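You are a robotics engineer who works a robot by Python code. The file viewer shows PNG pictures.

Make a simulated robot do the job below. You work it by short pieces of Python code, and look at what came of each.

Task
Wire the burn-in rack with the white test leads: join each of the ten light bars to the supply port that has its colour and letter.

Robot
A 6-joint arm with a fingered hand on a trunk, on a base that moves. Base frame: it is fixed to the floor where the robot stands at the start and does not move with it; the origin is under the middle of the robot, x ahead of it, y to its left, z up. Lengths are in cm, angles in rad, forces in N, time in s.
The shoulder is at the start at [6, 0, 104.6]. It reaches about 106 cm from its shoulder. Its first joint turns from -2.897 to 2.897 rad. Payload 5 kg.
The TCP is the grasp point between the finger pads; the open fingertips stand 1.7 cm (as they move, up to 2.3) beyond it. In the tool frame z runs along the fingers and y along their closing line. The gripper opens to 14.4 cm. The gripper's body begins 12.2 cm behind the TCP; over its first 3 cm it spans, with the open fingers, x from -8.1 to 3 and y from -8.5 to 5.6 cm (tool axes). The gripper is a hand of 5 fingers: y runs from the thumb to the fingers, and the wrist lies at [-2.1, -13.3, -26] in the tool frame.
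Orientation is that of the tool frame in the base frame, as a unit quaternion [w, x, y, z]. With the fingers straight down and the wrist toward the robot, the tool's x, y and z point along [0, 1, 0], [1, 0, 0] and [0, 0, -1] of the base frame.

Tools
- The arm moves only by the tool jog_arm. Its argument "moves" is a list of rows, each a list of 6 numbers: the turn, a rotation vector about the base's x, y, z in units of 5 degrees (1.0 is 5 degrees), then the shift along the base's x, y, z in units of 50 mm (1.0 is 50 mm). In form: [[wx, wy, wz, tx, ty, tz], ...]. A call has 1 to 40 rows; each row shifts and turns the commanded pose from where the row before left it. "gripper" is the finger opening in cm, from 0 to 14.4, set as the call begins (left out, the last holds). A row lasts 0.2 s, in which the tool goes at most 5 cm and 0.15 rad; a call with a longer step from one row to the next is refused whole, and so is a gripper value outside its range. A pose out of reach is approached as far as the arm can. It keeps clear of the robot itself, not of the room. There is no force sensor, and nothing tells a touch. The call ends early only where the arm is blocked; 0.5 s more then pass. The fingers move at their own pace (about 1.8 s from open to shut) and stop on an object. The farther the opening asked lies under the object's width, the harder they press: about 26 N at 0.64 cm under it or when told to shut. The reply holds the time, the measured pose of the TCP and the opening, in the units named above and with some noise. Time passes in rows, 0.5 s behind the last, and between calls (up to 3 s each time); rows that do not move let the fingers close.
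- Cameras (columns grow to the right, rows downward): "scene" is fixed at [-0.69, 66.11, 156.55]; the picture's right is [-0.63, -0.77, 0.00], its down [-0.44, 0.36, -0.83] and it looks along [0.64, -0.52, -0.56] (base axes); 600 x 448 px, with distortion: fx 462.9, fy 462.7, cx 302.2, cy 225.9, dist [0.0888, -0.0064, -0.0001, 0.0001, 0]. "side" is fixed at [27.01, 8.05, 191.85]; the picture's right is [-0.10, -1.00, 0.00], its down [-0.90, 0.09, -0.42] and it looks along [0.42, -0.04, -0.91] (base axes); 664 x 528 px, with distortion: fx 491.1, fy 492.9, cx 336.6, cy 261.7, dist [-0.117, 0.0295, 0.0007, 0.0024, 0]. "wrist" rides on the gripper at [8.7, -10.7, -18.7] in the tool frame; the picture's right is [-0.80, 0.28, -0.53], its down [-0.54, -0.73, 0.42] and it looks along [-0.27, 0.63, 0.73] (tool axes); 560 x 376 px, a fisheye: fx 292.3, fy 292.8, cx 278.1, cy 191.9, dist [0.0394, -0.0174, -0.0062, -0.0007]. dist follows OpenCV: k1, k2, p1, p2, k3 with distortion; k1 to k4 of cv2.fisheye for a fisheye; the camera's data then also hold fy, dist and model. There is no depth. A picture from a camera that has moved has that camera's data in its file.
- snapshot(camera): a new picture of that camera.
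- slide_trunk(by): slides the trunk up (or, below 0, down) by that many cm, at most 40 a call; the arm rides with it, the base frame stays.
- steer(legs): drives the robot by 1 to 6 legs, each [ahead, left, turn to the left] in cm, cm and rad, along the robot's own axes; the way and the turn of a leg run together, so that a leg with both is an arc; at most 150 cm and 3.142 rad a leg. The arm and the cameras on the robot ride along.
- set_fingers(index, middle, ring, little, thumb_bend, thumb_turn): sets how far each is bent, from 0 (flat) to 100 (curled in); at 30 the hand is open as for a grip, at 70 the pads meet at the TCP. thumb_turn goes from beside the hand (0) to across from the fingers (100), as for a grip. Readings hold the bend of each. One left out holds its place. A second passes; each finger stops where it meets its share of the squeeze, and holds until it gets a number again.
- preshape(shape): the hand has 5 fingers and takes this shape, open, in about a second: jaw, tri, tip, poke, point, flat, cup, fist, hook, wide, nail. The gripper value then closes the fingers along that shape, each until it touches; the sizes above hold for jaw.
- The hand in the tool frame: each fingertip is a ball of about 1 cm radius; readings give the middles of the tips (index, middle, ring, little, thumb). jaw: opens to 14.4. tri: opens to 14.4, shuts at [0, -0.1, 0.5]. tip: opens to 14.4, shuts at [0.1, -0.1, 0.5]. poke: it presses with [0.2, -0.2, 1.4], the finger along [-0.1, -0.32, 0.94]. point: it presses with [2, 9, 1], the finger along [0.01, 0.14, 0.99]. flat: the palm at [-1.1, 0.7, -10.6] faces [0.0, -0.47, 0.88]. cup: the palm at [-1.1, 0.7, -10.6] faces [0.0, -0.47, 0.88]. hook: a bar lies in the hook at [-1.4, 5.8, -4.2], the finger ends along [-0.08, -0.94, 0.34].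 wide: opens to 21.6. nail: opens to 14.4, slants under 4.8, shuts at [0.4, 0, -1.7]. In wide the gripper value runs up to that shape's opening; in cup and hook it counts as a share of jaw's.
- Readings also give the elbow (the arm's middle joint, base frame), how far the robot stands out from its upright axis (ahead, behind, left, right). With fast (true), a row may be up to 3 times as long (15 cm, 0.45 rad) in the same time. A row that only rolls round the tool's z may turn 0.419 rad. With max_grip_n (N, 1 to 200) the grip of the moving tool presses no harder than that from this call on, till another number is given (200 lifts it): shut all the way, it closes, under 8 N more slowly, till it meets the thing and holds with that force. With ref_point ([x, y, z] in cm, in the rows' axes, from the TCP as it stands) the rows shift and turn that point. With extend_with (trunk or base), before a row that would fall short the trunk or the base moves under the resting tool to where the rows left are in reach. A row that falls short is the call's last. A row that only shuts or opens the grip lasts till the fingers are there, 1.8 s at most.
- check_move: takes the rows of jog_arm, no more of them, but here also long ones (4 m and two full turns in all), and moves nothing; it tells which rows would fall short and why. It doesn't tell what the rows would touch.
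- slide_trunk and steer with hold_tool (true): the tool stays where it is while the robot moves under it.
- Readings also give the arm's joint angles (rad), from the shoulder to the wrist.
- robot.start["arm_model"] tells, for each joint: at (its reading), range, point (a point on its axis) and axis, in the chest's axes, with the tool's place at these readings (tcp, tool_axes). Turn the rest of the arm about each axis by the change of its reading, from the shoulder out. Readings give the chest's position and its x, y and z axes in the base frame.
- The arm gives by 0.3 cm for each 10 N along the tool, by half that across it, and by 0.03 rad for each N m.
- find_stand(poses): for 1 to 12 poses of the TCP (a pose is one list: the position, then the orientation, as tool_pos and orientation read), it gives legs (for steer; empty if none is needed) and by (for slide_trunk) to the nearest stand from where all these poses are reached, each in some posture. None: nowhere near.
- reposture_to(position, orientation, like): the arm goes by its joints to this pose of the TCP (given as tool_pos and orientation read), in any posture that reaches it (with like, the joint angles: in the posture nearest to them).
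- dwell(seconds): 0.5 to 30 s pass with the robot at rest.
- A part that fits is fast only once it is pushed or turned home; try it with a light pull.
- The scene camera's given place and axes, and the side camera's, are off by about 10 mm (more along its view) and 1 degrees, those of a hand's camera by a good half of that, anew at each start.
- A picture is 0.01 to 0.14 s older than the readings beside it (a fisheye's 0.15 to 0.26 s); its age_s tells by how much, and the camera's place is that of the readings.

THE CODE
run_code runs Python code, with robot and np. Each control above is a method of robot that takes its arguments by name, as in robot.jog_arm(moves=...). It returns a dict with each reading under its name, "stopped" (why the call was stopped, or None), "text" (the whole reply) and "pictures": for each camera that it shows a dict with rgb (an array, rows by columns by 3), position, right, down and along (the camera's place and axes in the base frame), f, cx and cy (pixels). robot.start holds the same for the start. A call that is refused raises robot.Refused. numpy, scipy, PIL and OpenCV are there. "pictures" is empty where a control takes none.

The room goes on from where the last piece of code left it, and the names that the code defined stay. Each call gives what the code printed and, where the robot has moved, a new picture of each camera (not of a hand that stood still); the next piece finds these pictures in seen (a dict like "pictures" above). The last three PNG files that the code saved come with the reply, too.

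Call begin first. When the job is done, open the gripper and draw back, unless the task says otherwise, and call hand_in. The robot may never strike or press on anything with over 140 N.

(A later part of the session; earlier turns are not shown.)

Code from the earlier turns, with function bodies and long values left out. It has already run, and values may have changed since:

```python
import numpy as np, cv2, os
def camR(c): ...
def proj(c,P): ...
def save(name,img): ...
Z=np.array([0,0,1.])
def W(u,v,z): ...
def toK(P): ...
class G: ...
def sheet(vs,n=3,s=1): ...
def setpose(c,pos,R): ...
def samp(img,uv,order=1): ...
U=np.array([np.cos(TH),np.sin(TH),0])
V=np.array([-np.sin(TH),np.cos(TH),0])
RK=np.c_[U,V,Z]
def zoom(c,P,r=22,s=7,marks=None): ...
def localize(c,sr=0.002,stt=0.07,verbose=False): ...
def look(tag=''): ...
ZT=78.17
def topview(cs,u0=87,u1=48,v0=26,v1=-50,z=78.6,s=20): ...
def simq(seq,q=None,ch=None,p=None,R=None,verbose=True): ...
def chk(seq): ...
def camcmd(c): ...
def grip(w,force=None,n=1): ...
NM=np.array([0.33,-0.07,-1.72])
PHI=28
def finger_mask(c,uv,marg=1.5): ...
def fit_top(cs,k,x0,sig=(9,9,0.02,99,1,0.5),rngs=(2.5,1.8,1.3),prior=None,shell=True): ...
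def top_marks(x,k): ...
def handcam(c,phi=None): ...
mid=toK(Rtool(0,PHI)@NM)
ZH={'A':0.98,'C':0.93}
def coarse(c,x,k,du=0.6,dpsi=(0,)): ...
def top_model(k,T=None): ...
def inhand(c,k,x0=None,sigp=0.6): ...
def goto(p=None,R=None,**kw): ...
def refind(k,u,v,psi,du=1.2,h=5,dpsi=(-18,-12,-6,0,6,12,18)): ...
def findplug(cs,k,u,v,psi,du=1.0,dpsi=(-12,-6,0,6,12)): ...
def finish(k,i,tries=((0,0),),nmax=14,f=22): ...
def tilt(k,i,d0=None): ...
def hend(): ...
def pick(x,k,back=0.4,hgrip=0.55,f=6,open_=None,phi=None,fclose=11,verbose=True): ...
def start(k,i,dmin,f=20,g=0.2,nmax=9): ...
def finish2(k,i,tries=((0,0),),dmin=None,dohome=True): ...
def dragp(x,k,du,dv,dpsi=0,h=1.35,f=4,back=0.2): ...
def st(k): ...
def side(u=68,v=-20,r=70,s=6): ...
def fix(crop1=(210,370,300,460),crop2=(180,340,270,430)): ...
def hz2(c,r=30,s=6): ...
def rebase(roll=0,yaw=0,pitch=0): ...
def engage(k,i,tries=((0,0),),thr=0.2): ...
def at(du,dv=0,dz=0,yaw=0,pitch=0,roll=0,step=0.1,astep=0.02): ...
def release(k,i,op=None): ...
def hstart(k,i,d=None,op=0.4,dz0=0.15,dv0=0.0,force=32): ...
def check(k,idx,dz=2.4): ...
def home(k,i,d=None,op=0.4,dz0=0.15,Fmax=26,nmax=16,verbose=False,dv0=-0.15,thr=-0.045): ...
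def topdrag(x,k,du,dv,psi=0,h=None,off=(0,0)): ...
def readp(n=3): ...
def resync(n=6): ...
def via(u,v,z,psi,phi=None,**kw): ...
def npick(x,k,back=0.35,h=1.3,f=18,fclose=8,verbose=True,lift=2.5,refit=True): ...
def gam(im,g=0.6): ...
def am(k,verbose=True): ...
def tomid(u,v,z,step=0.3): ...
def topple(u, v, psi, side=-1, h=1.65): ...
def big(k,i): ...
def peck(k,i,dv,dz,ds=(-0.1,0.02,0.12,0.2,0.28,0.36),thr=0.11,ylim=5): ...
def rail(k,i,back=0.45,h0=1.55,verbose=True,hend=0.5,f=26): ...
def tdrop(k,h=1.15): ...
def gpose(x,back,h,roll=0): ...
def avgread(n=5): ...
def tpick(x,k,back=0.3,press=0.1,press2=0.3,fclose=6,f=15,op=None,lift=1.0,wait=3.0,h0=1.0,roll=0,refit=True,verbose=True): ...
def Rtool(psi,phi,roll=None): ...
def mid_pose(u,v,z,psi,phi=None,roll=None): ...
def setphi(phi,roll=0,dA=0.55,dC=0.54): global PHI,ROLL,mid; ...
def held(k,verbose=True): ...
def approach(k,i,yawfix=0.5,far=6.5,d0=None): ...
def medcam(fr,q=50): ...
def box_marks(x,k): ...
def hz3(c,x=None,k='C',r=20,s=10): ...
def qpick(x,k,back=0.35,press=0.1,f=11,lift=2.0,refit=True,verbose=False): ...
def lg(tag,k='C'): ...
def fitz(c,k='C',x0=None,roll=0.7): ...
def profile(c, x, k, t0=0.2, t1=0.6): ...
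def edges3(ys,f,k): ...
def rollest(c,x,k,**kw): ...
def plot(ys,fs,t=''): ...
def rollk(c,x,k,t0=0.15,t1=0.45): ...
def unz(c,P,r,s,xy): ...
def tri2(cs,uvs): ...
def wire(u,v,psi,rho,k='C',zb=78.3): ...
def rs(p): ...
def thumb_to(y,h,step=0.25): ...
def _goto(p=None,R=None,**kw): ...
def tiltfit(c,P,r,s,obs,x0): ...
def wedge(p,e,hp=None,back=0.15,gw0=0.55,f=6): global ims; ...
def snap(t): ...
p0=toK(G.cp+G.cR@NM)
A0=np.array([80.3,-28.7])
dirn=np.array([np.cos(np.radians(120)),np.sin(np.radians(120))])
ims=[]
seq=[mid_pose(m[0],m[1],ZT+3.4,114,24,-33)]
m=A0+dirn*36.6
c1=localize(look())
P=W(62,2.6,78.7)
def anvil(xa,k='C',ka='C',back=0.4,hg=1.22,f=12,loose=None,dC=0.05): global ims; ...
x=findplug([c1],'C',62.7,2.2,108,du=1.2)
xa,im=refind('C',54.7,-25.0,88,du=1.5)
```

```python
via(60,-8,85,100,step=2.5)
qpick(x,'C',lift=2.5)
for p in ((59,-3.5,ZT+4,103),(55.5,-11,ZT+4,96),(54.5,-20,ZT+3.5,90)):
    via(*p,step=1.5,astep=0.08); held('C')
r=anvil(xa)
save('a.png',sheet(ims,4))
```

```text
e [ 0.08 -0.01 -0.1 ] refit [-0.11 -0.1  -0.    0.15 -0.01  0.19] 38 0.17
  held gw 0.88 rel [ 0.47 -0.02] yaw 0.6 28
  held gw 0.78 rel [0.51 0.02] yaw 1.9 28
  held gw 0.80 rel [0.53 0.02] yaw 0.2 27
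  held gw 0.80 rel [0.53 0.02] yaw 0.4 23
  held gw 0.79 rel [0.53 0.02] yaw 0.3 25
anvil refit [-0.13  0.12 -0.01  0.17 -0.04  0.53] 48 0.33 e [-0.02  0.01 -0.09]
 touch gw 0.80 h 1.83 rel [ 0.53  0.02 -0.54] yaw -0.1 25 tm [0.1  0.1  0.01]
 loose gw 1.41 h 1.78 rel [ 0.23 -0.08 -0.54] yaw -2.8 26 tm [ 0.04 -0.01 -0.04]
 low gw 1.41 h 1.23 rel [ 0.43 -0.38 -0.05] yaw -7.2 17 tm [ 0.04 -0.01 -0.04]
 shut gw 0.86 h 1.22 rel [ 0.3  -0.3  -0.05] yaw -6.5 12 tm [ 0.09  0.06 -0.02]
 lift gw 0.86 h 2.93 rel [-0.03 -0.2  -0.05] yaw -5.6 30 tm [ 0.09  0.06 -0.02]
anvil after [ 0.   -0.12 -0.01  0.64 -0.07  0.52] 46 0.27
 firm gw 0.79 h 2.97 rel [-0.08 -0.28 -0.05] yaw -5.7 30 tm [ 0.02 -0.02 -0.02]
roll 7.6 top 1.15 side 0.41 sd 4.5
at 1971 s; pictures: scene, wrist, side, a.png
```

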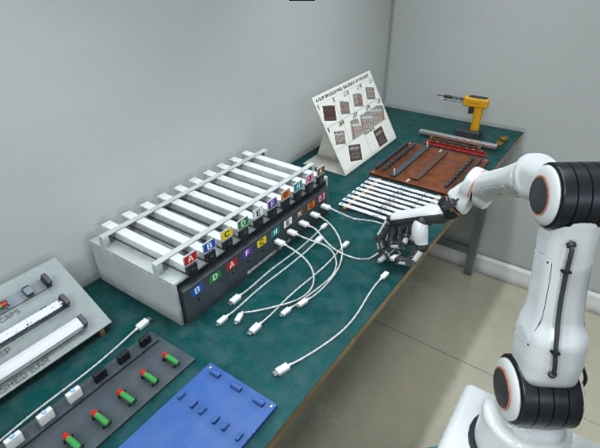

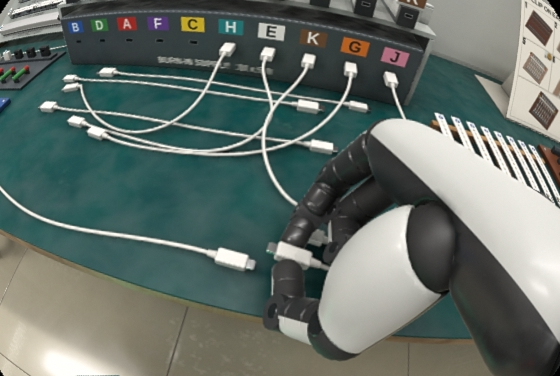

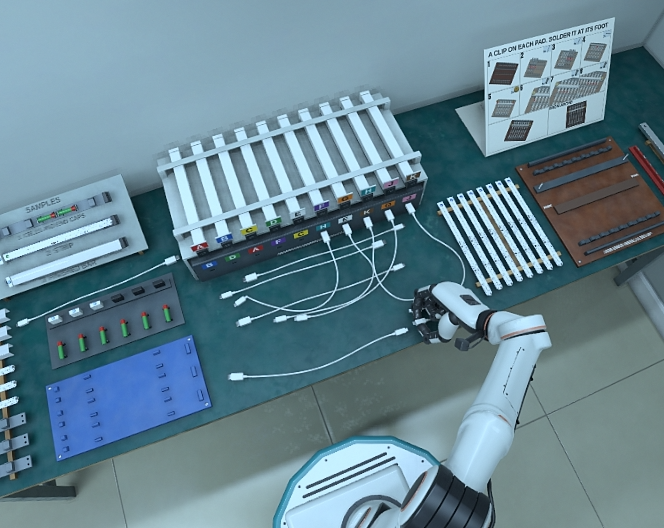

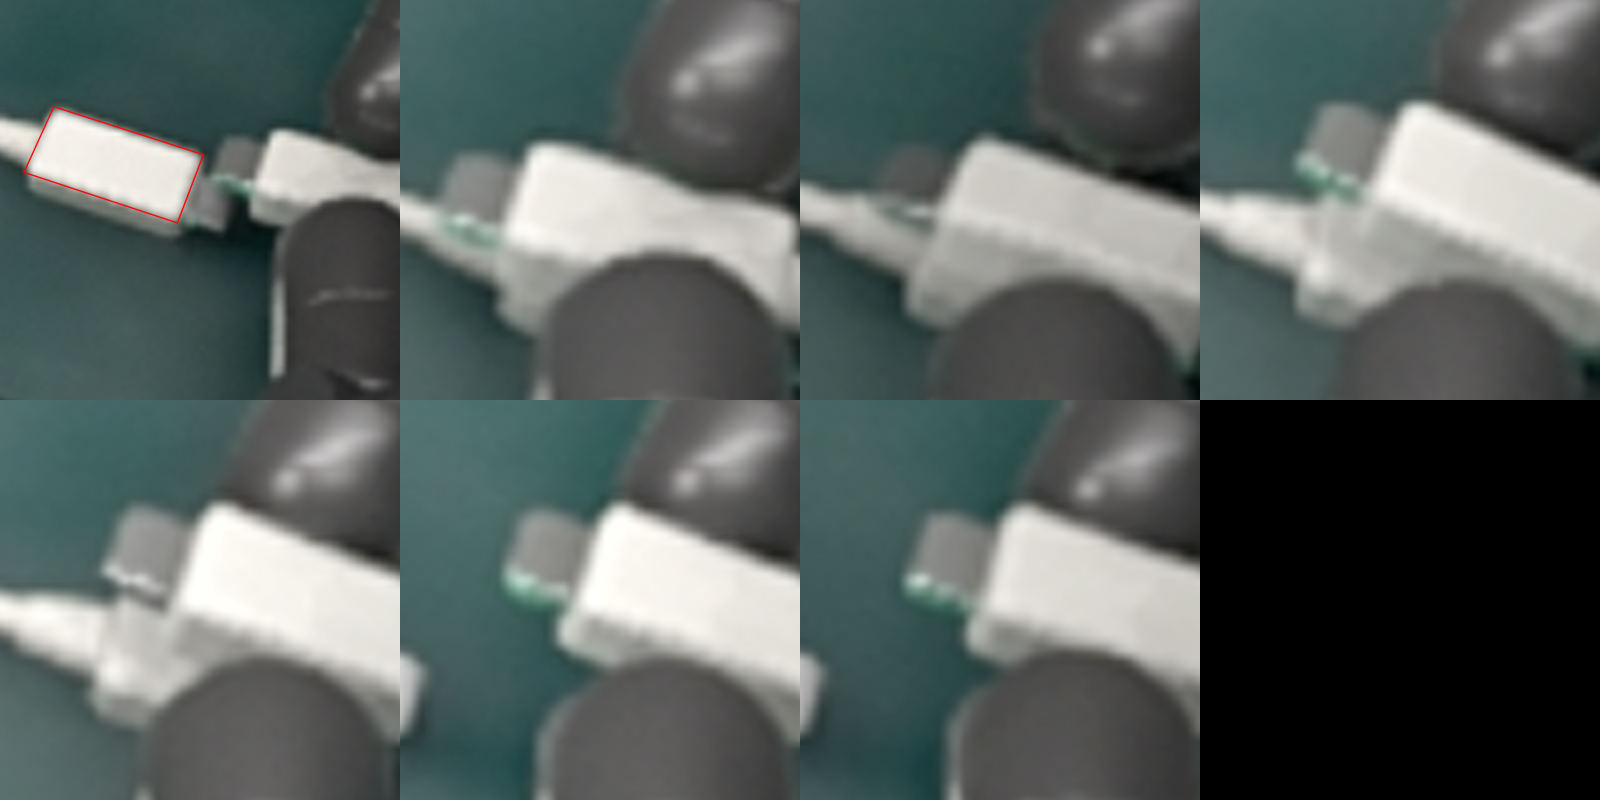

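```python
def fitfull(c,x,k,rho=0):
    x=np.array(x,float); x[5]=rho
    y,n,mad=fit_top([c],k,x,sig=(9,9,0.02,99,20,0.3),rngs=(1.6,1.3,1.2),shell=False); kind=top_model(k)[3][G.E[0][:,0].astype(int)]
    return y,n,mad,np.bincount(kind,minlength=3)
via(55.5,-31,ZT+3.5,86,step=0.7); robot.dwell(seconds=0.5)
for j in range(3):
    c=look(); hc=handcam(c); x=inhand(c,'C',G.xi)[0]; r=rollk(hc,x,'C'); y,n,mad,kk=fitfull(hc,x,'C',r[0]); print('held',(y-np.r_[mid,0,0,0]).round(2),n,mad,kk,np.round(r,2))
    cc=camcmd(c); z=findplug([cc],'C',G.xa[0],G.xa[1],G.xa[3],du=0.5); y,n,mad,kk=fitfull(cc,z,'C'); print('anvil',y.round(2),n,mad,kk)
save('a.png',np.hstack([hz3(c,r=30,s=10),hz3(c,G.xi,r=30,s=10)]))
```

```text
held [-0.05 -0.24 -0.05  1.42  7.91  7.76] 28 0.18 [12  8  8] [7.72 1.15 0.41 3.26]
plug C [ 54.39 -26.03  78.61  86.89  -0.03   0.48] 47 0.31
anvil [ 54.39 -26.02  78.61  86.09  -1.69   0.18] 47 0.33 [30  8  9]
held [-0.04 -0.24 -0.05  1.8   8.44  7.8 ] 30 0.22 [12  9  9] [7.76 1.15 0.41 3.36]
plug C [ 54.39 -26.03  78.61  86.89  -0.03   0.51] 46 0.31
anvil [ 54.39 -26.02  78.61  86.05  -1.75   0.19] 47 0.34 [30  8  9]
held [-0.04 -0.25 -0.05  1.47  8.23  7.16] 29 0.25 [12  9  8] [7.11 1.16 0.41 2.91]
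plug C [ 54.39 -26.03  78.61  86.91  -0.04   0.49] 47 0.33
anvil [ 54.39 -26.02  78.61  86.    -1.89   0.17] 47 0.33 [30  8  9]
at 1972 s; pictures: scene, wrist, side, a.png
```

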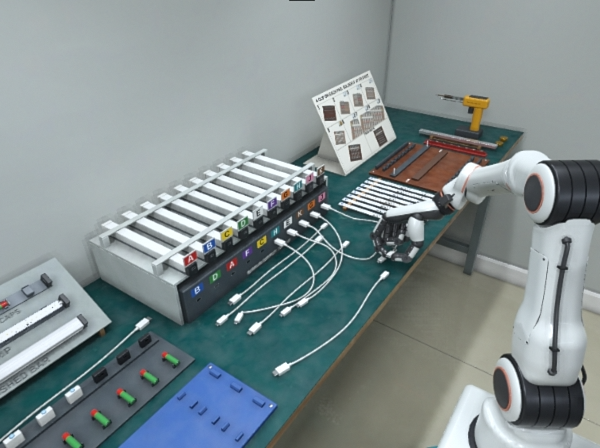

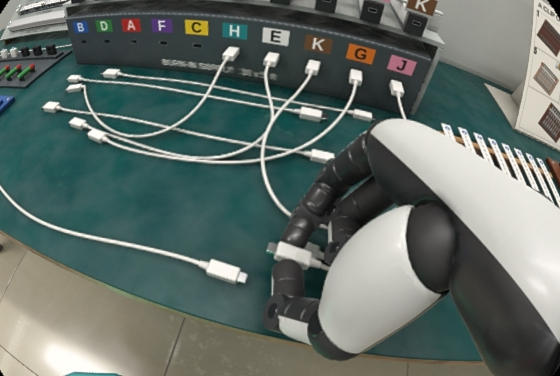

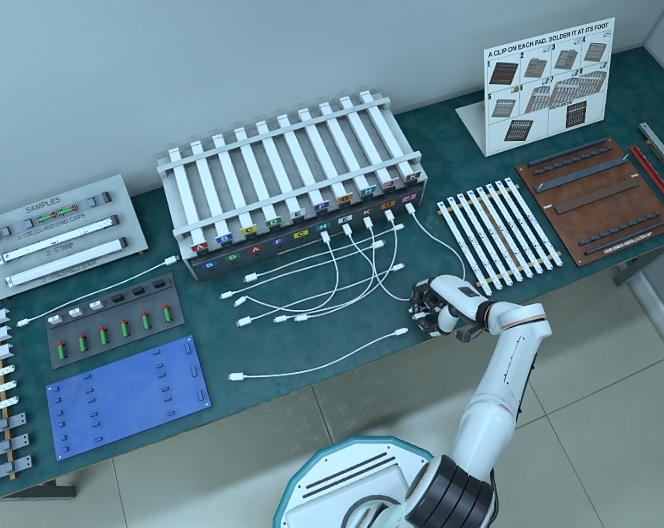

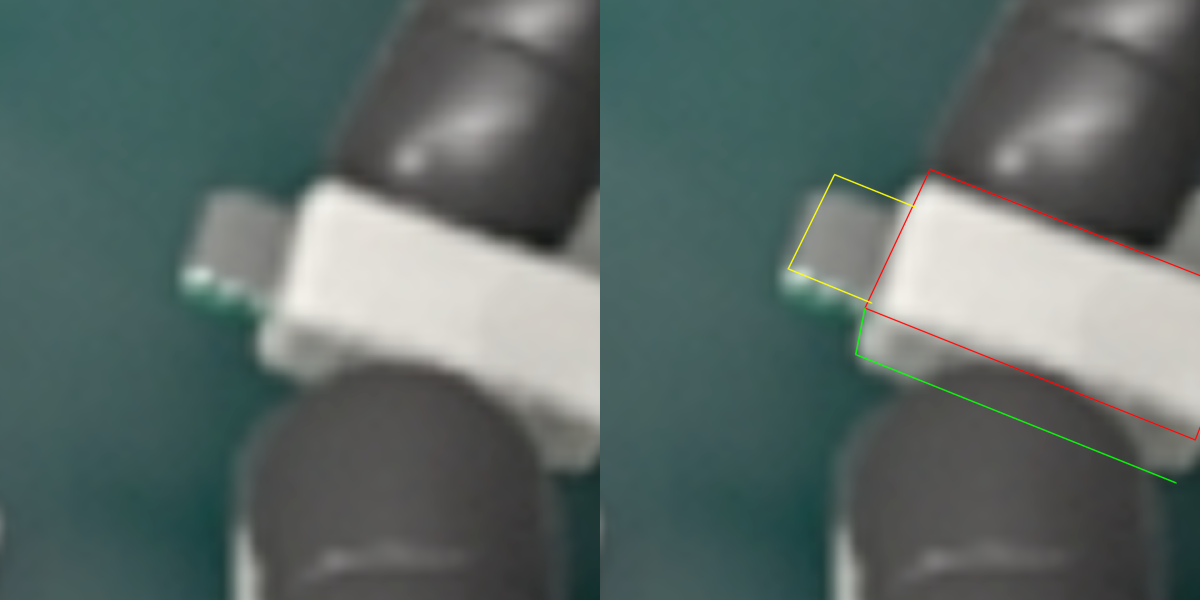

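```python
def cordfit(cc,u,v,psi,z=78.45,half=1.3,rng=1.2):
    a=np.array([np.cos(np.radians(psi)),np.sin(np.radians(psi))]); b=np.array([-a[1],a[0]]); ts=np.linspace(-half,half,9); ys=np.arange(-rng,rng+.01,0.03); out=[]
    for t in ts:
        P=np.array([W(*(np.array([u,v])+t*a+y*b),z) for y in ys]); uv=proj(cc,P); f=samp(cc['rgb'],uv)[:,0].astype(float); f[finger_mask(cc,uv,1.0)]=0
        i=np.argmax(f); w=np.clip(f-(0.5*f[i]+0.5*np.median(f)),0,None)*(np.abs(ys-ys[i])<0.45)
        if f[i]>120 and abs(ys[i])<rng-0.25: out.append((t,(w*ys).sum()/w.sum(),(w>0).sum()*0.03))
    out=np.array(out)
    if len(out)<6: raise RuntimeError('cord not found')
    k1,k0=np.polyfit(out[:,0],out[:,1],1); sd=np.std(out[:,1]-k0-k1*out[:,0]); m=np.array([u,v])+k0*b
    return np.r_[m,z,psi+np.degrees(np.arctan(k1))],sd,np.median(out[:,2])
def pose_in_hand(c,k='C'):
    hc=handcam(c); x,n,mad,_,_=inhand(c,k,G.xi); r=rollk(hc,x,k); rho=r[0] if r[3]<6 else 0
    y,n2,mad2,kk=fitfull(hc,x,k,rho); return x,y,r,n,kk
def cordpress(u,v,psi,k='C',off=0.0,f0=3,f=12,hs=(1.45,1.3,1.15,1.0,0.85),dC=0.15):
    global ims
    ims=[]; es=[]
    def E(): es.append(toK(G.p+G.R@NM-G.cp-G.cR@NM)); return np.mean(es[-4:],0)
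    def lg(tag):
        c=look(); xi,n,mad,pt,Rt=inhand(c,k,G.xi); hh=toK(G.p+G.R@NM)[2]-ZT
        if n>10: G.xi=xi
        print(' %s gw %.2f h %.2f'%(tag,c['gw'],hh),'rel',(xi[:3]-mid[:3]).round(2),'yaw %.1f'%xi[3],n,'roll %.1f top %.2f side %.2f sd %.1f'%rollk(handcam(c),xi,k)); ims.append(hz3(c,r=25,s=8)); return c
    a=np.array([np.cos(np.radians(psi)),np.sin(np.radians(psi))]); b=np.array([-a[1],a[0]]); t=np.array([u,v])
    via(*(t-4.9*a),ZT+3.2,psi,step=1.2,astep=0.08); E(); via(*(t-4.3*a),ZT+2.6,psi,step=0.6); e=E(); robot.dwell(seconds=0.5)
    c=held(k); cc=camcmd(c); cc=setpose(c,cc['position']+RK@e,camR(cc)); y,sd,wdt=cordfit(cc,u,v,psi); print('cord',y.round(2),round(sd,3),round(wdt,2),'e',e.round(2))
    if sd>0.05 or wdt>0.6: raise RuntimeError('bad cord fit')
    a=np.array([np.cos(np.radians(y[3])),np.sin(np.radians(y[3]))]); b=np.array([-a[1],a[0]]); G.cord=y
    ims.append(zoom(cc,W(*y[:3])-1.5*(a[0]*U+a[1]*V),40,5,[(np.array([W(*(y[:2]+s*a),y[2]) for s in (-1.3,1.3)]),(255,0,0))]))
    rel=G.xi[:2]-mid[:2]; m=y[:2]-rel[0]*a-off*b-e[:2]; ps=y[3]-0.7*G.xi[3]
    via(*m,ZT+2.1-e[2],ps,step=1.0); via(*m,ZT+1.6-e[2],ps,step=0.25); grip(0,f0,3); lg('near')
    for h in hs:
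        goto(*mid_pose(*m,ZT+h-e[2],ps),step=0.1,tol=1.2,check=False); ZH[k]=mid[2]-np.clip(h-0.85,dC,0.54); lg(h)
    grip(0,7,3); goto(G.cp+0.5*Z,step=0.15,tol=1.2); goto(G.cp+1.3*Z,step=0.5); ZH[k]=mid[2]-dC; grip(0,f,2); goto(G.cp+1.2*(b[0]*U+b[1]*V)*-1+0.5*Z,step=0.7); robot.dwell(seconds=0.5); c=lg('lift')
    x,y,r,n,kk=pose_in_hand(c,k); print('full',(y-np.r_[mid,0,0,0]).round(2),kk); return y
via(55.3,-31,ZT+1.3,86,step=0.6); via(55.3,-31,ZT+1.05,86,step=0.25); grip(2.0,20,3); goto(G.cp+2.5*Z,step=0.8); setphi(28,0)
x,im=refind('C',55.3,-31.1,86,du=1.0,h=4.4); print(rollk(G.fc,x,'C')); save('a.png',im); save('b.png',topview([G.fc],u0=66,u1=50,v0=-5,v1=-40,z=78.45,s=30))
```

```text
plug C [ 54.6  -31.36  78.62  94.07  -0.01   0.07] 47 0.32
(np.float64(-8.357777624616158), np.float64(1.1839094504217003), np.float64(0.18588054835638967), np.float64(1.688649281986907))
at 1978 s; pictures: scene, wrist, side, a.png, b.png
```

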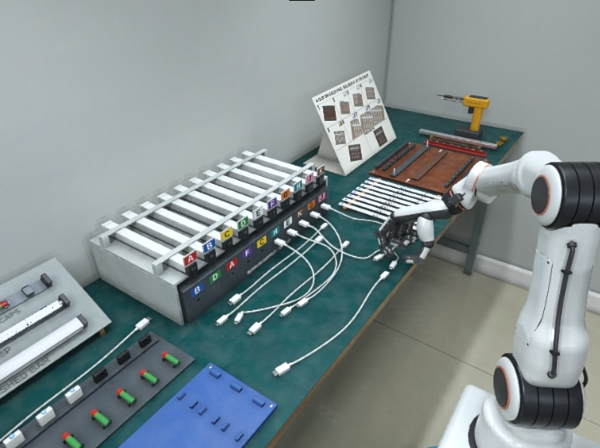

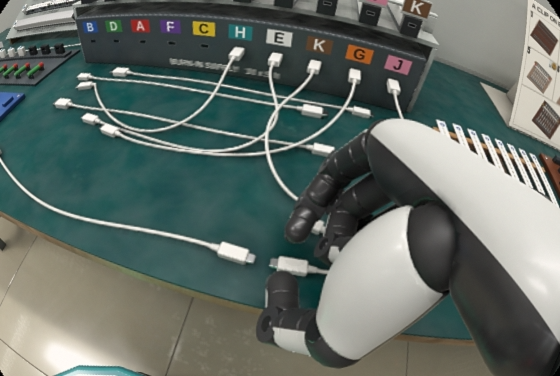

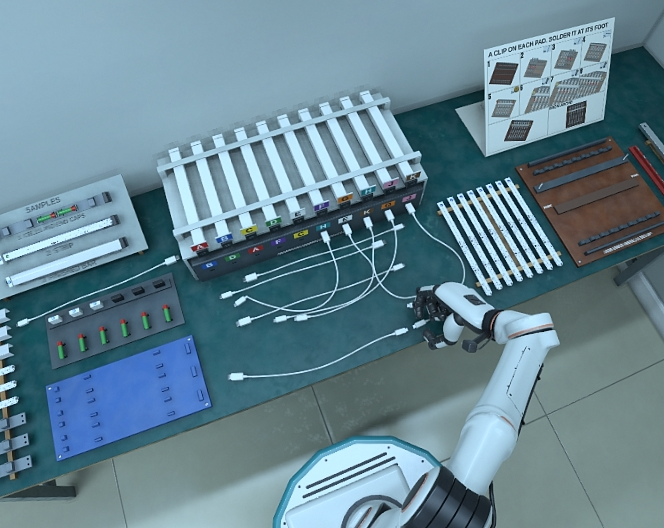

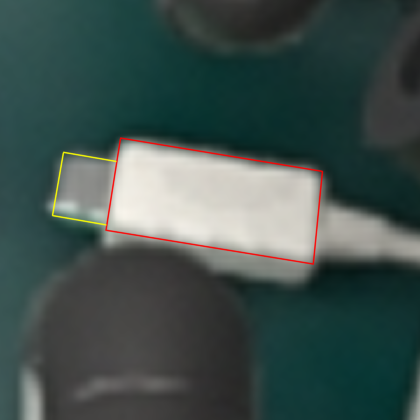

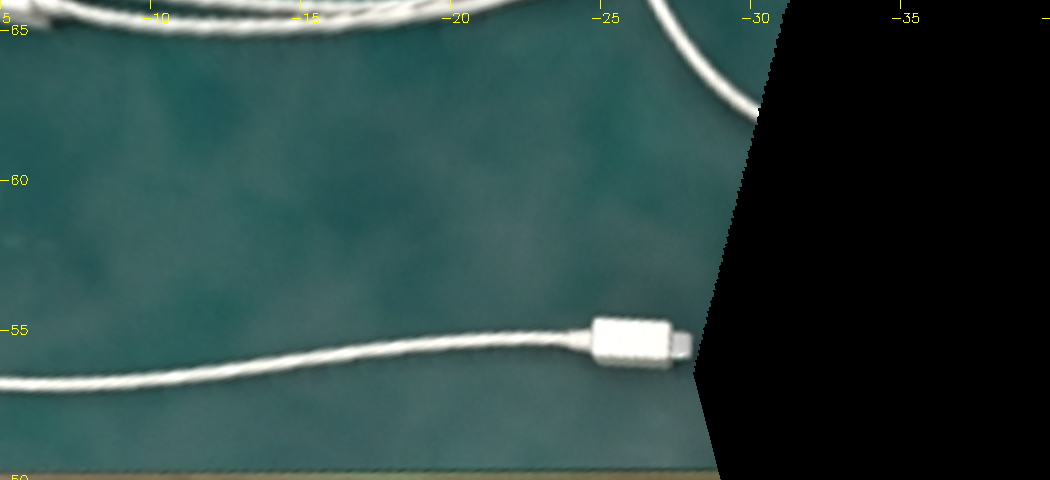

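```python
qpick(x,'C',back=0.25,lift=2.2)
y=cordpress(54.4,-17.5,95)
save('a.png',sheet(ims,4))
```

```text
e [ 0.03  0.07 -0.08] refit [ -0.61   0.08   0.   -18.48   0.03   0.05] 27 0.06
  held gw 0.75 rel [0.01 0.05] yaw -3.2 23
  held gw 0.67 rel [0.07 0.22] yaw -1.9 24
cord [ 54.5  -17.49  78.45  96.53] 0.007 0.33 e [ 0.16  0.02 -0.07]
 near gw 0.65 h 1.67 rel [ 0.04  0.24 -0.54] yaw -0.1 26 roll 11.4 top 0.83 side 0.32 sd 3.8
 1.45 gw 0.65 h 1.61 rel [ 0.02  0.24 -0.54] yaw 0.7 25 roll 8.3 top 0.87 side 0.30 sd 3.4
 1.3 gw 0.70 h 1.52 rel [ 0.01  0.31 -0.45] yaw 0.6 27 roll 6.3 top 0.84 side 0.27 sd 3.1
 1.15 gw 0.72 h 1.39 rel [ 0.05  0.38 -0.3 ] yaw -0.3 23 roll 6.4 top 0.89 side 0.28 sd 3.2
 1.0 gw 0.75 h 1.37 rel [ 0.09  0.42 -0.15] yaw -2.2 20 roll 4.1 top 0.90 side 0.26 sd 3.1
 0.85 gw 0.77 h 1.20 rel [ 0.12  0.38 -0.15] yaw -1.0 22 roll 3.9 top 0.91 side 0.26 sd 9.9
 lift gw 0.59 h 3.09 rel [ 0.12  0.43 -0.15] yaw -0.2 24 roll 5.6 top 0.87 side 0.27 sd 5.7
full [  0.1    0.43  -0.15  -6.34 -11.79   5.68] [11  3  8]
at 2002 s; pictures: scene, wrist, side, a.png
```

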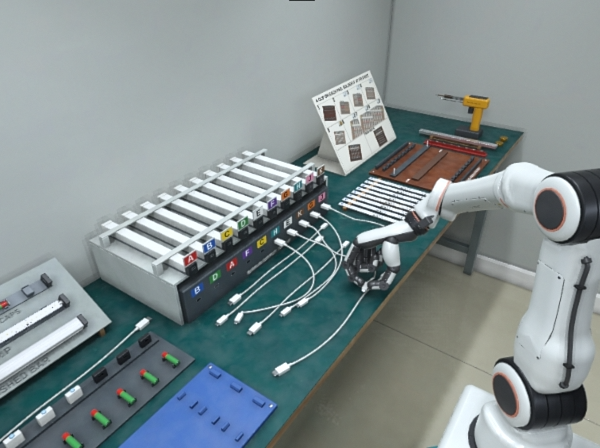

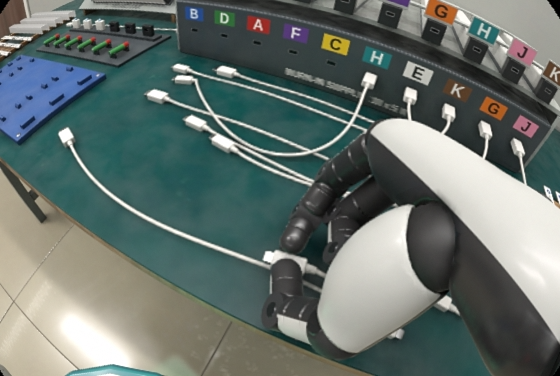

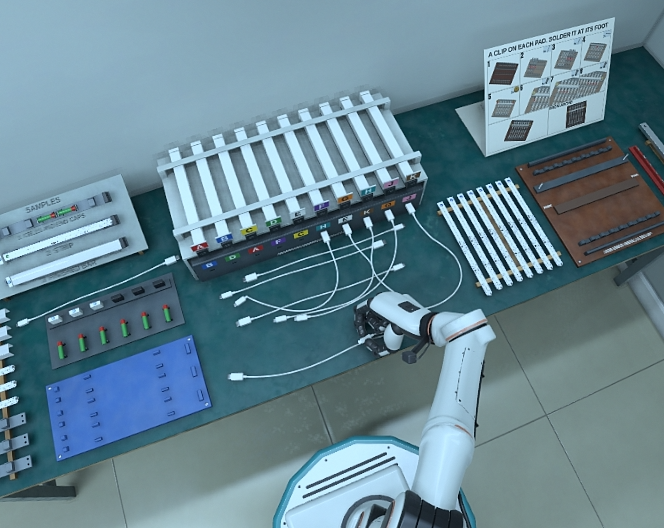

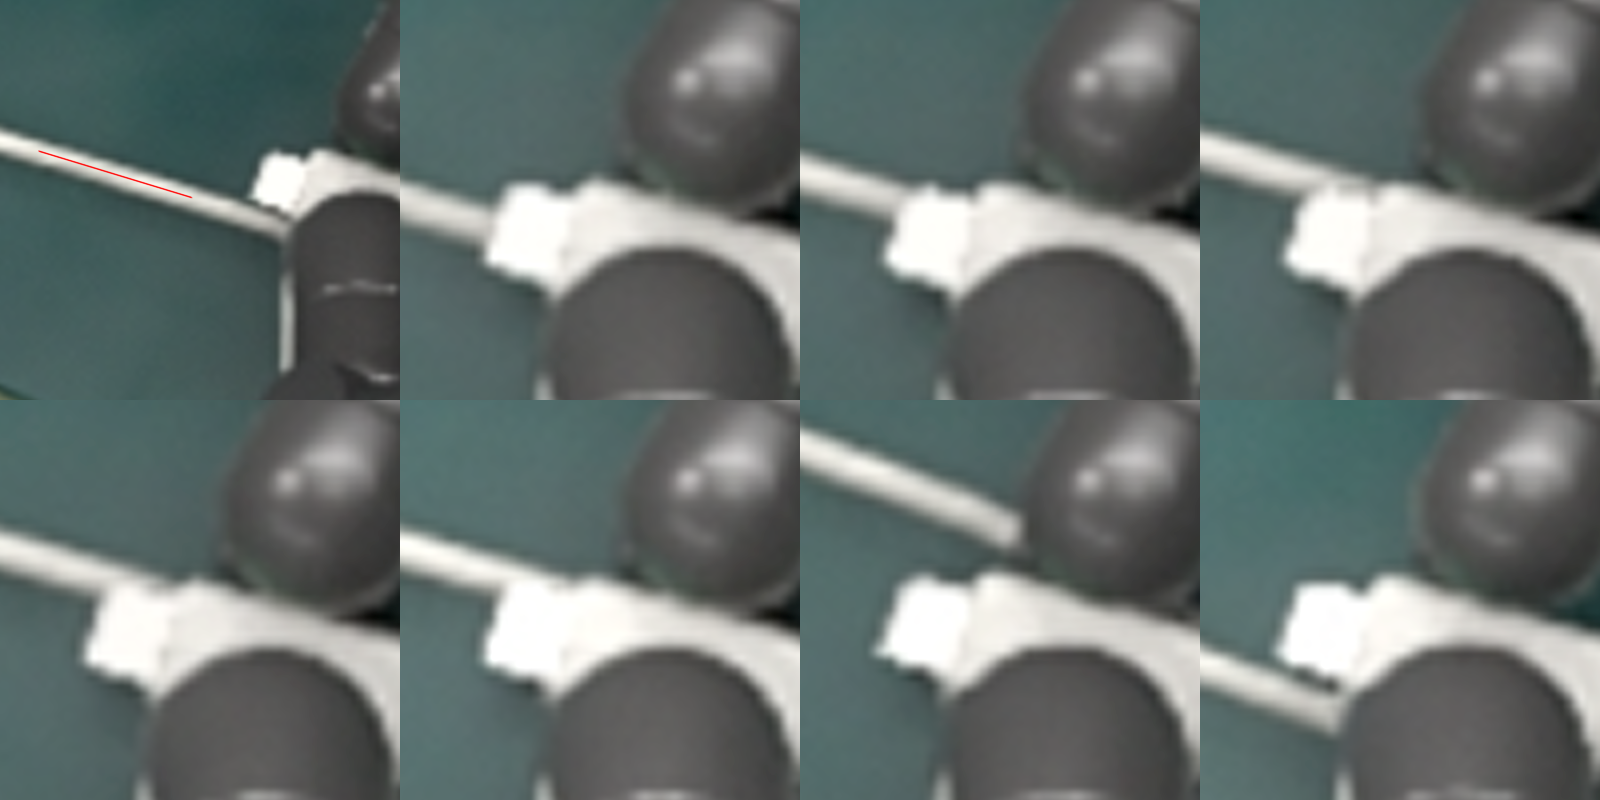

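```python
via(58.8,-17,ZT+2.0,92,step=1); via(59.3,-13,ZT+1.35,92,step=0.7); grip(2.0,20,3); goto(G.cp+2.8*Z,step=0.8)
x,im=refind('C',59.3,-12.9,92,du=1.0,h=4.4); print(rollk(G.fc,x,'C')); save('a.png',im)
via(57,-22,88,88,step=2); robot.dwell(seconds=0.5); c2=localize(look()); save('b.png',topview([G.fc,c2],u0=70,u1=50,v0=0,v1=-45,z=78.45,s=30))
xa=findplug([c2],'C',54.4,-26.0,87,du=1.2)
```

```text
plug C [ 58.83 -13.36  78.62  70.89   0.05  -0.03] 28 0.64
(np.float64(-1.3115546674256358), np.float64(1.2371047474291332), np.float64(0.2734798196119803), np.float64(2.9620252003175445))
plug C [ 53.83 -24.63  78.62  99.77  -0.     0.  ] 0 9
at 2011 s; pictures: scene, wrist, side, a.png, b.png
```

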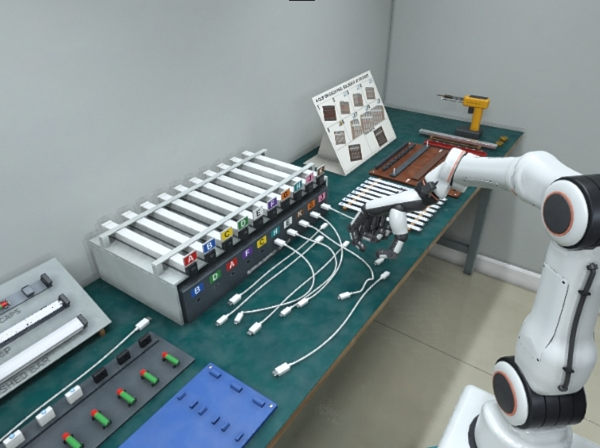

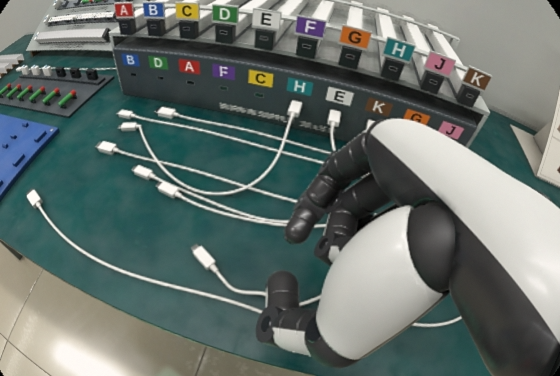

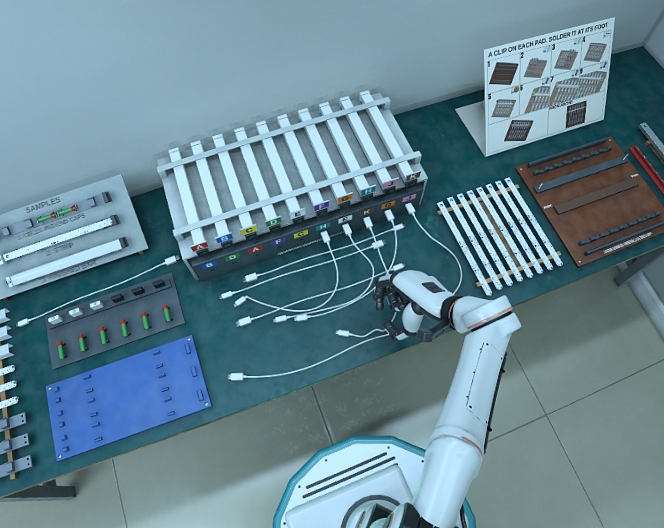

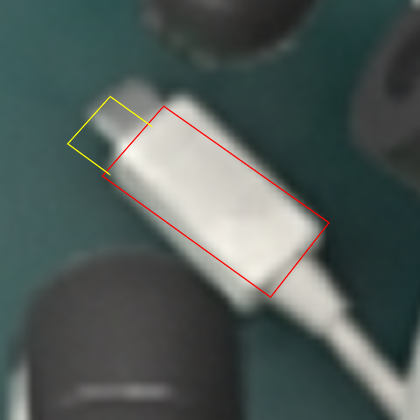

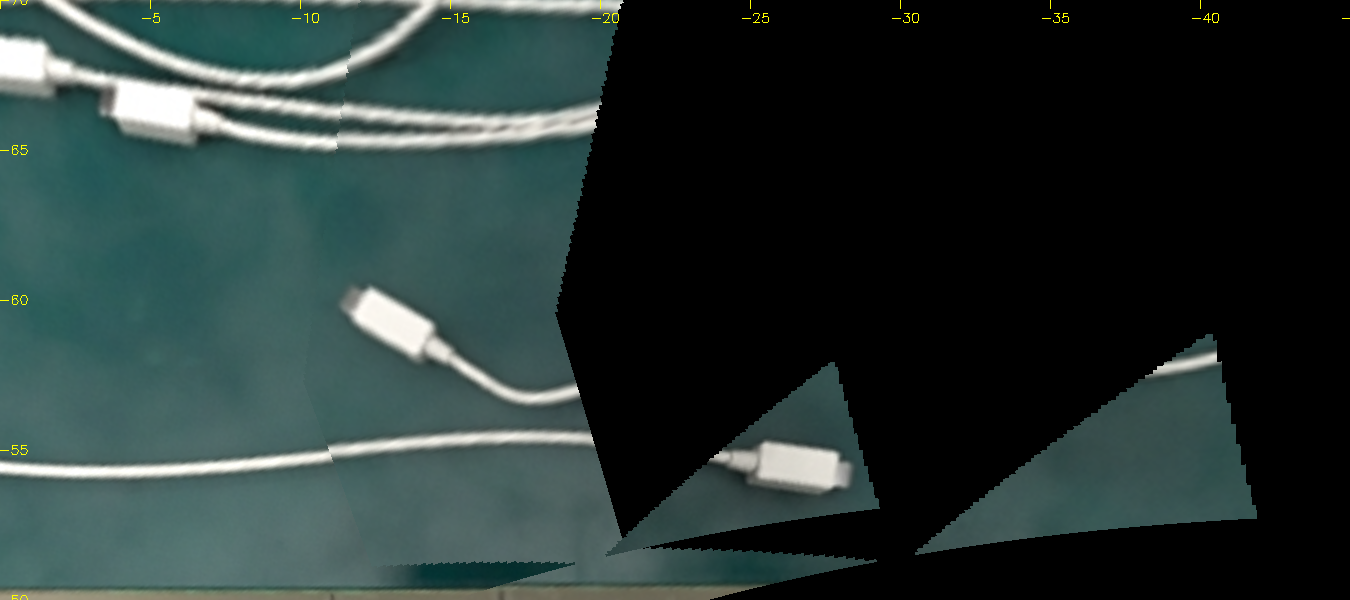

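```python
def regrip(xa,k='C',ka='C',f0=3,f=12,target=-0.33,dC=0.1,hmin=0.85):
    global ims
    ims=[]; es=[]; ZH[k]=mid[2]-0.54
    def E(): es.append(toK(G.p+G.R@NM-G.cp-G.cR@NM)); return np.mean(es[-4:],0)
    def lg(tag):
        c=look(); xi,n,mad,pt,Rt=inhand(c,k,G.xi); hh=toK(G.p+G.R@NM)[2]-ZT
        if n>10: G.xi=xi
        print(' %s gw %.2f h %.2f'%(tag,c['gw'],hh),'rel',(xi[:3]-mid[:3]).round(2),'yaw %.1f'%xi[3],n); ims.append(hz3(c,r=25,s=8)); return c,hh
    psi=xa[3]; a=np.array([np.cos(np.radians(psi)),np.sin(np.radians(psi))]); b=np.array([-a[1],a[0]]); a3=a[0]*U+a[1]*V
    via(*(xa[:2]-4.6*a),ZT+3.0,psi,step=1.2,astep=0.08); E(); via(*(xa[:2]-4.1*a),ZT+2.5,psi,step=0.6); e=E(); robot.dwell(seconds=0.5)
    c=held(k); cc=camcmd(c); cc=setpose(c,cc['position']+RK@e,camR(cc)); y=coarse(cc,xa,ka,0.9,(-8,-4,0,4,8)); y,n,mad=fit_top([cc],ka,y,sig=(9,9,0.02,99,0.5,0.5),shell=False)
    print('anvil refit',(y-xa).round(2),n,mad,'e',e.round(2)); ims.append(zoom(cc,W(*y[:3])-1.5*a3,40,5,top_marks(y,ka)[:1]))
    if not(n>25 and mad<0.6): save('a.png',ims[0]); raise RuntimeError('anvil not found')
    a=np.array([np.cos(np.radians(y[3])),np.sin(np.radians(y[3]))]); b=np.array([-a[1],a[0]])
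    G.xa=y.copy(); ps=y[3]-0.5*G.xi[3]; rel=G.xi[:2]-mid[:2]; m=y[:2]-rel[0]*a-e[:2]+0.03*b
    via(*m,ZT+2.4-e[2],ps,step=1.0); via(*m,ZT+1.9-e[2],ps,step=0.25); grip(0,f0,3); lg('near'); h=1.9
    while h>hmin:
        h-=0.13; goto(*mid_pose(*m,ZT+h-e[2],ps),step=0.07,tol=1.2,check=False); c,hh=lg('%.2f'%h)
        if G.xi[1]-mid[1]<target+0.03 or hh<1.3 or hh-h>0.55: break
    G.m_=m; G.ps_=ps; G.e_=e; G.a3=a3; return lg
def regrip_end(lg,k='C',ka='C',f=12,dC=0.1):
    grip(0,4,2); h=toK(G.cp+G.cR@NM)[2]-ZT+G.e_[2]; goto(G.cp+(1.8-h)*Z,step=0.12,tol=1.2); goto(G.cp+1.0*Z,step=0.5); goto(G.cp-4.0*G.a3+0.3*Z,step=0.8); robot.dwell(seconds=0.5)
    G.xi[1]+=0.52*(mid[2]-dC-ZH[k]); ZH[k]=mid[2]-dC; c,_=lg('lift'); y=G.xa
    cc=camcmd(c); z=coarse(cc,y,ka,0.6,(-8,-4,0,4,8)); z,n,mad=fit_top([cc],ka,z,sig=(9,9,0.02,99,0.5,0.5),shell=False); print('anvil after',(z-y).round(2),n,mad)
    if n>25 and mad<0.6: G.xa=z
    else: raise RuntimeError('anvil not seen after')
    grip(0,f,3); robot.dwell(seconds=0.5); c,_=lg('firm'); x,y,r,n,kk=pose_in_hand(c,k); print('full',(y-np.r_[mid,0,0,0]).round(2),kk,np.round(r,2)); return y
x,im=refind('C',59.2,-13.2,62,du=1.0,h=4.4); print(rollk(G.fc,x,'C'))
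qpick(x,'C',back=0.3,lift=2.2)
via(56,-21,ZT+3.3,76,step=1.2,astep=0.08); held('C')
lg=regrip(np.array([54.4,-26.5,78.62,84,0,0]))
save('a.png',sheet(ims,4))
```

```text
plug C [ 59.13 -13.24  78.62  60.23   0.01   0.07] 48 0.19
(np.float64(-1.9166874790518094), np.float64(1.247193368426675), np.float64(0.2952714124844956), np.float64(1.8855403553582741))
e [-0.06  0.05 -0.01] refit [-0.18 -0.06 -0.    0.54  0.01  0.09] 37 0.19
  held gw 0.63 rel [0.36 0.33] yaw 0.3 28
  held gw 0.64 rel [0.35 0.34] yaw 1.5 25
  held gw 0.63 rel [0.33 0.11] yaw 2.8 21
anvil refit [ 0.    0.35 -0.01 -2.32 -0.08  0.64] 45 0.39 e [ 0.02 -0.01  0.05]
 near gw 0.68 h 1.97 rel [ 0.36  0.07 -0.54] yaw 1.1 30
 1.77 gw 0.73 h 1.92 rel [ 0.36  0.09 -0.54] yaw 1.2 27
 1.64 gw 0.73 h 1.91 rel [ 0.33  0.08 -0.54] yaw 1.1 26
 1.51 gw 0.76 h 1.80 rel [ 0.35  0.07 -0.54] yaw 0.8 28
 1.38 gw 0.81 h 1.76 rel [ 0.36  0.07 -0.54] yaw 0.6 29
 1.25 gw 0.82 h 1.84 rel [ 0.36  0.07 -0.54] yaw 0.5 30
at 2034 s; pictures: scene, wrist, side, a.png
```

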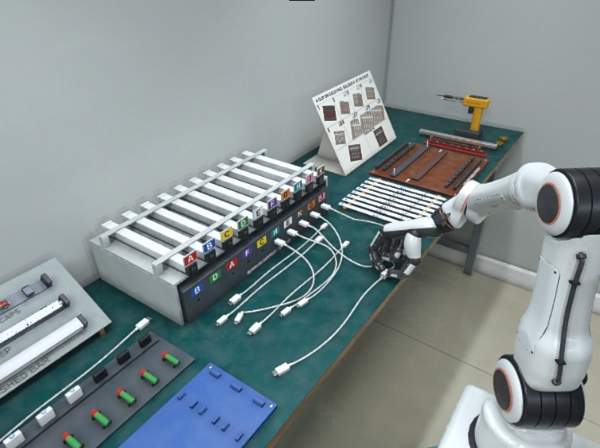

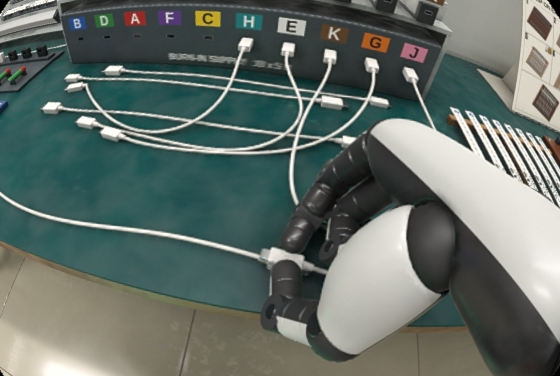

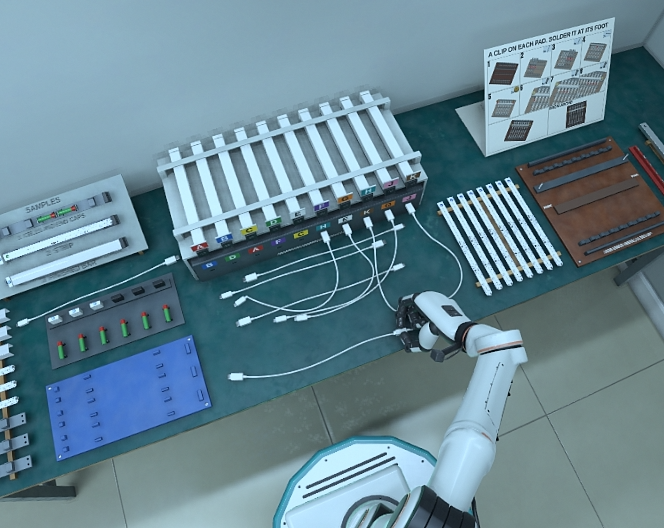

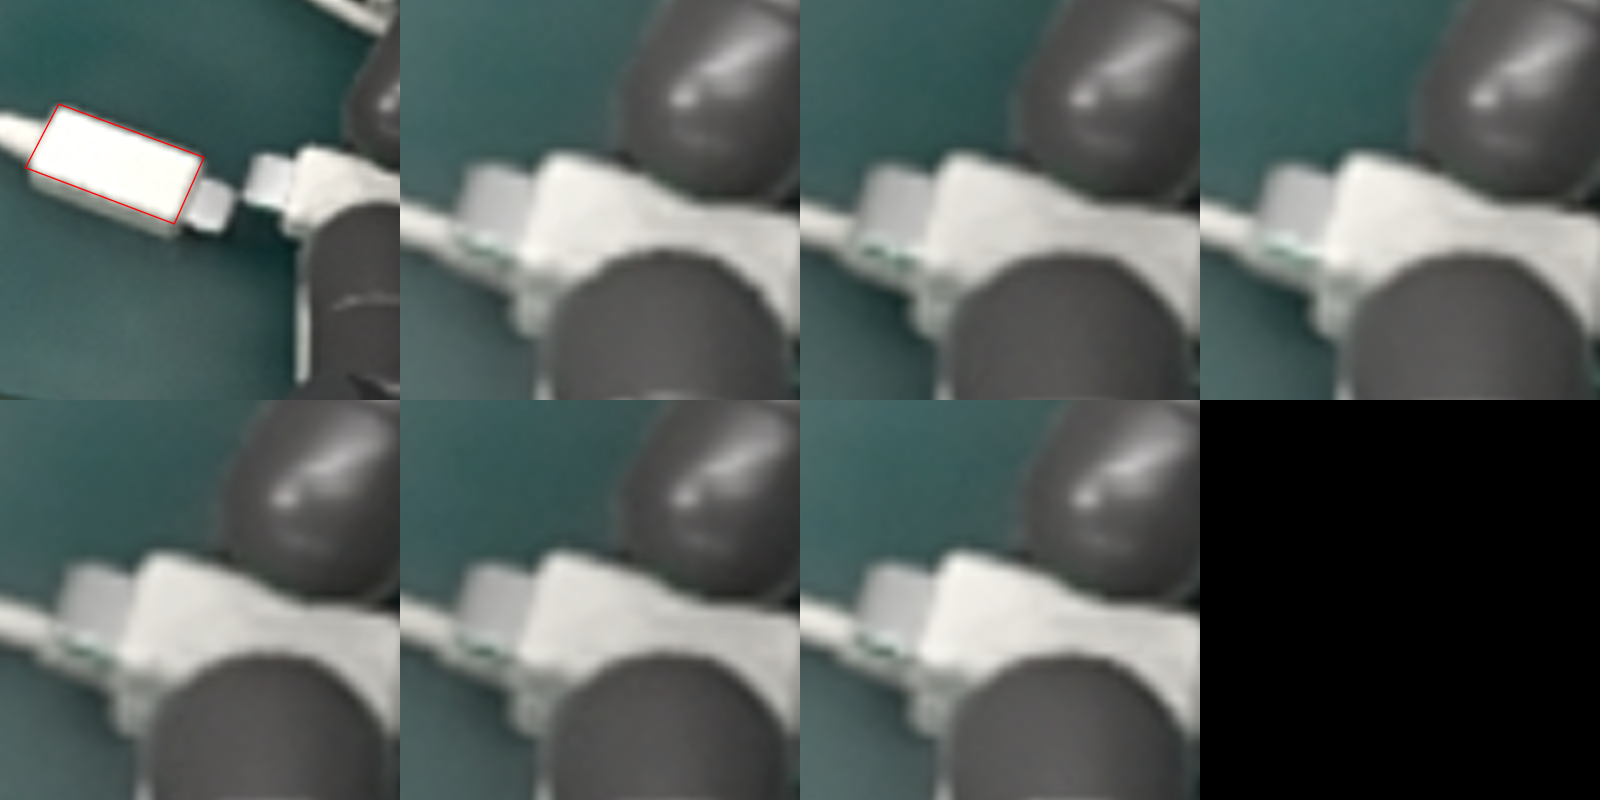

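```python
ims=[]
for g in (0.82,0.95,1.1):
    grip(g,4,1); c,hh=lg('open %.2f'%g)
    if hh<1.55: break
grip(0,4,3); c,hh=lg('shut')
save('a.png',sheet(ims,4))
```

```text
open 0.82 gw 0.92 h 1.73 rel [ 0.37  0.   -0.54] yaw 0.6 31
 open 0.95 gw 1.07 h 1.73 rel [ 0.29 -0.05 -0.54] yaw 2.1 29
 open 1.10 gw 1.22 h 1.16 rel [ 0.19  0.11 -0.54] yaw -2.8 13
 shut gw 0.85 h 1.13 rel [ 0.1   0.05 -0.54] yaw 0.9 14
at 2038 s; pictures: scene, wrist, side, a.png
```

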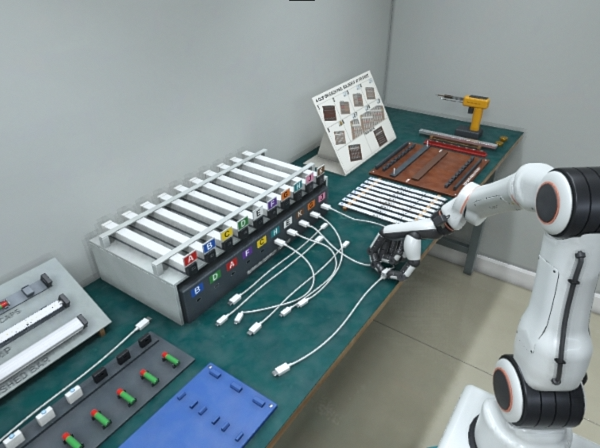

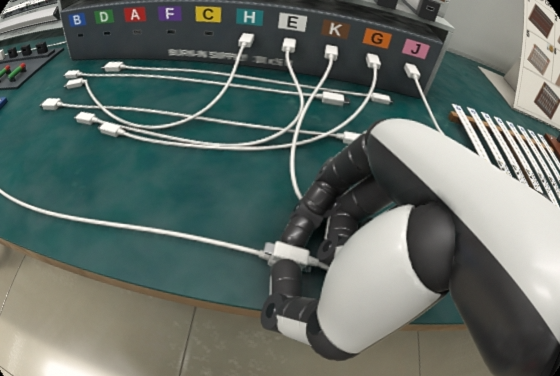

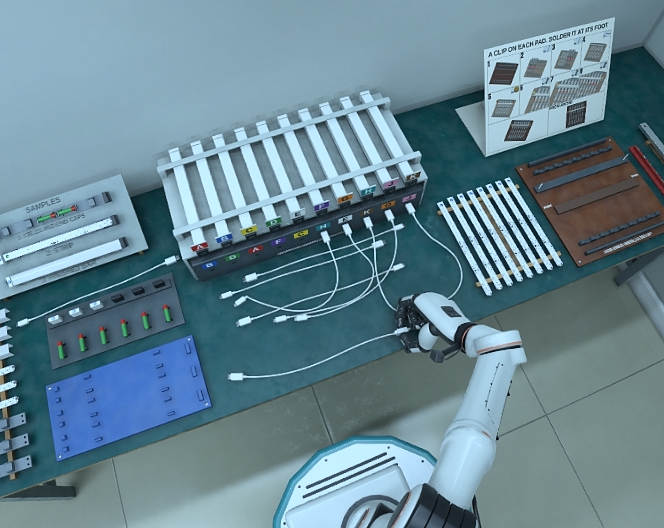

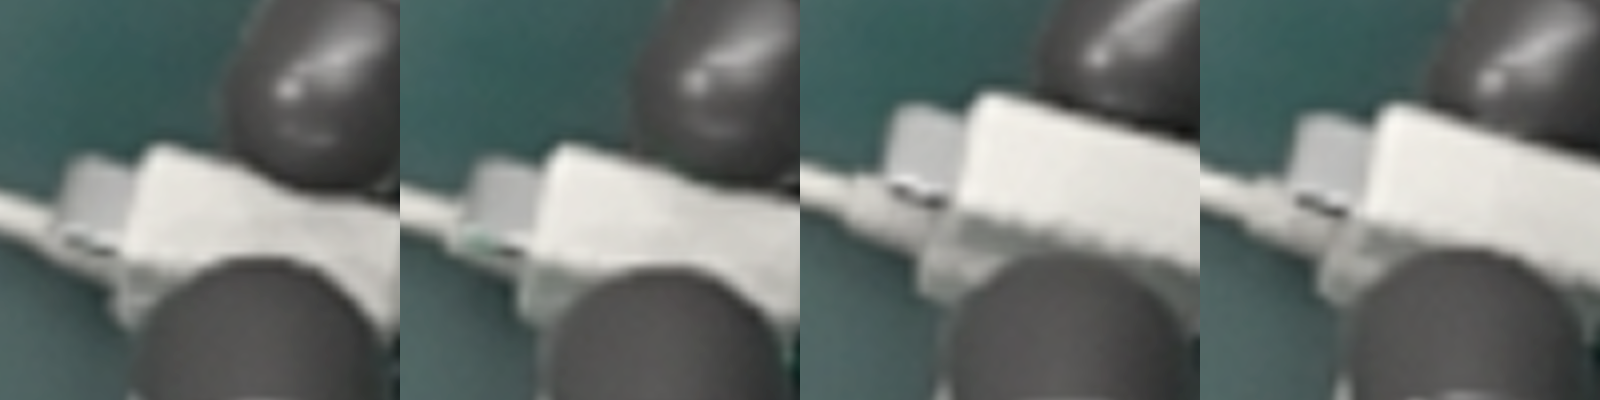

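```python
ims=[]; G.xi[:4]=np.r_[mid[0]+0.2,mid[1]-0.45,ZH['C'],0]
y=regrip_end(lg,dC=-0.1)
save('a.png',sheet(ims+[hz3(G.views[-1],G.xi,r=25,s=8)],4))
```

```text
lift gw 0.85 h 3.03 rel [ 0.13 -0.18  0.1 ] yaw 3.1 34
anvil after [-0.01  0.03 -0.    0.28 -0.04  0.47] 45 0.31
 firm gw 0.74 h 3.05 rel [ 0.13 -0.24  0.1 ] yaw 5.5 35
full [ 0.13 -0.23  0.1   5.26  0.24  1.77] [13  9  8] [1.75 1.2  0.34 2.48]
at 2044 s; pictures: scene, wrist, side, a.png
```

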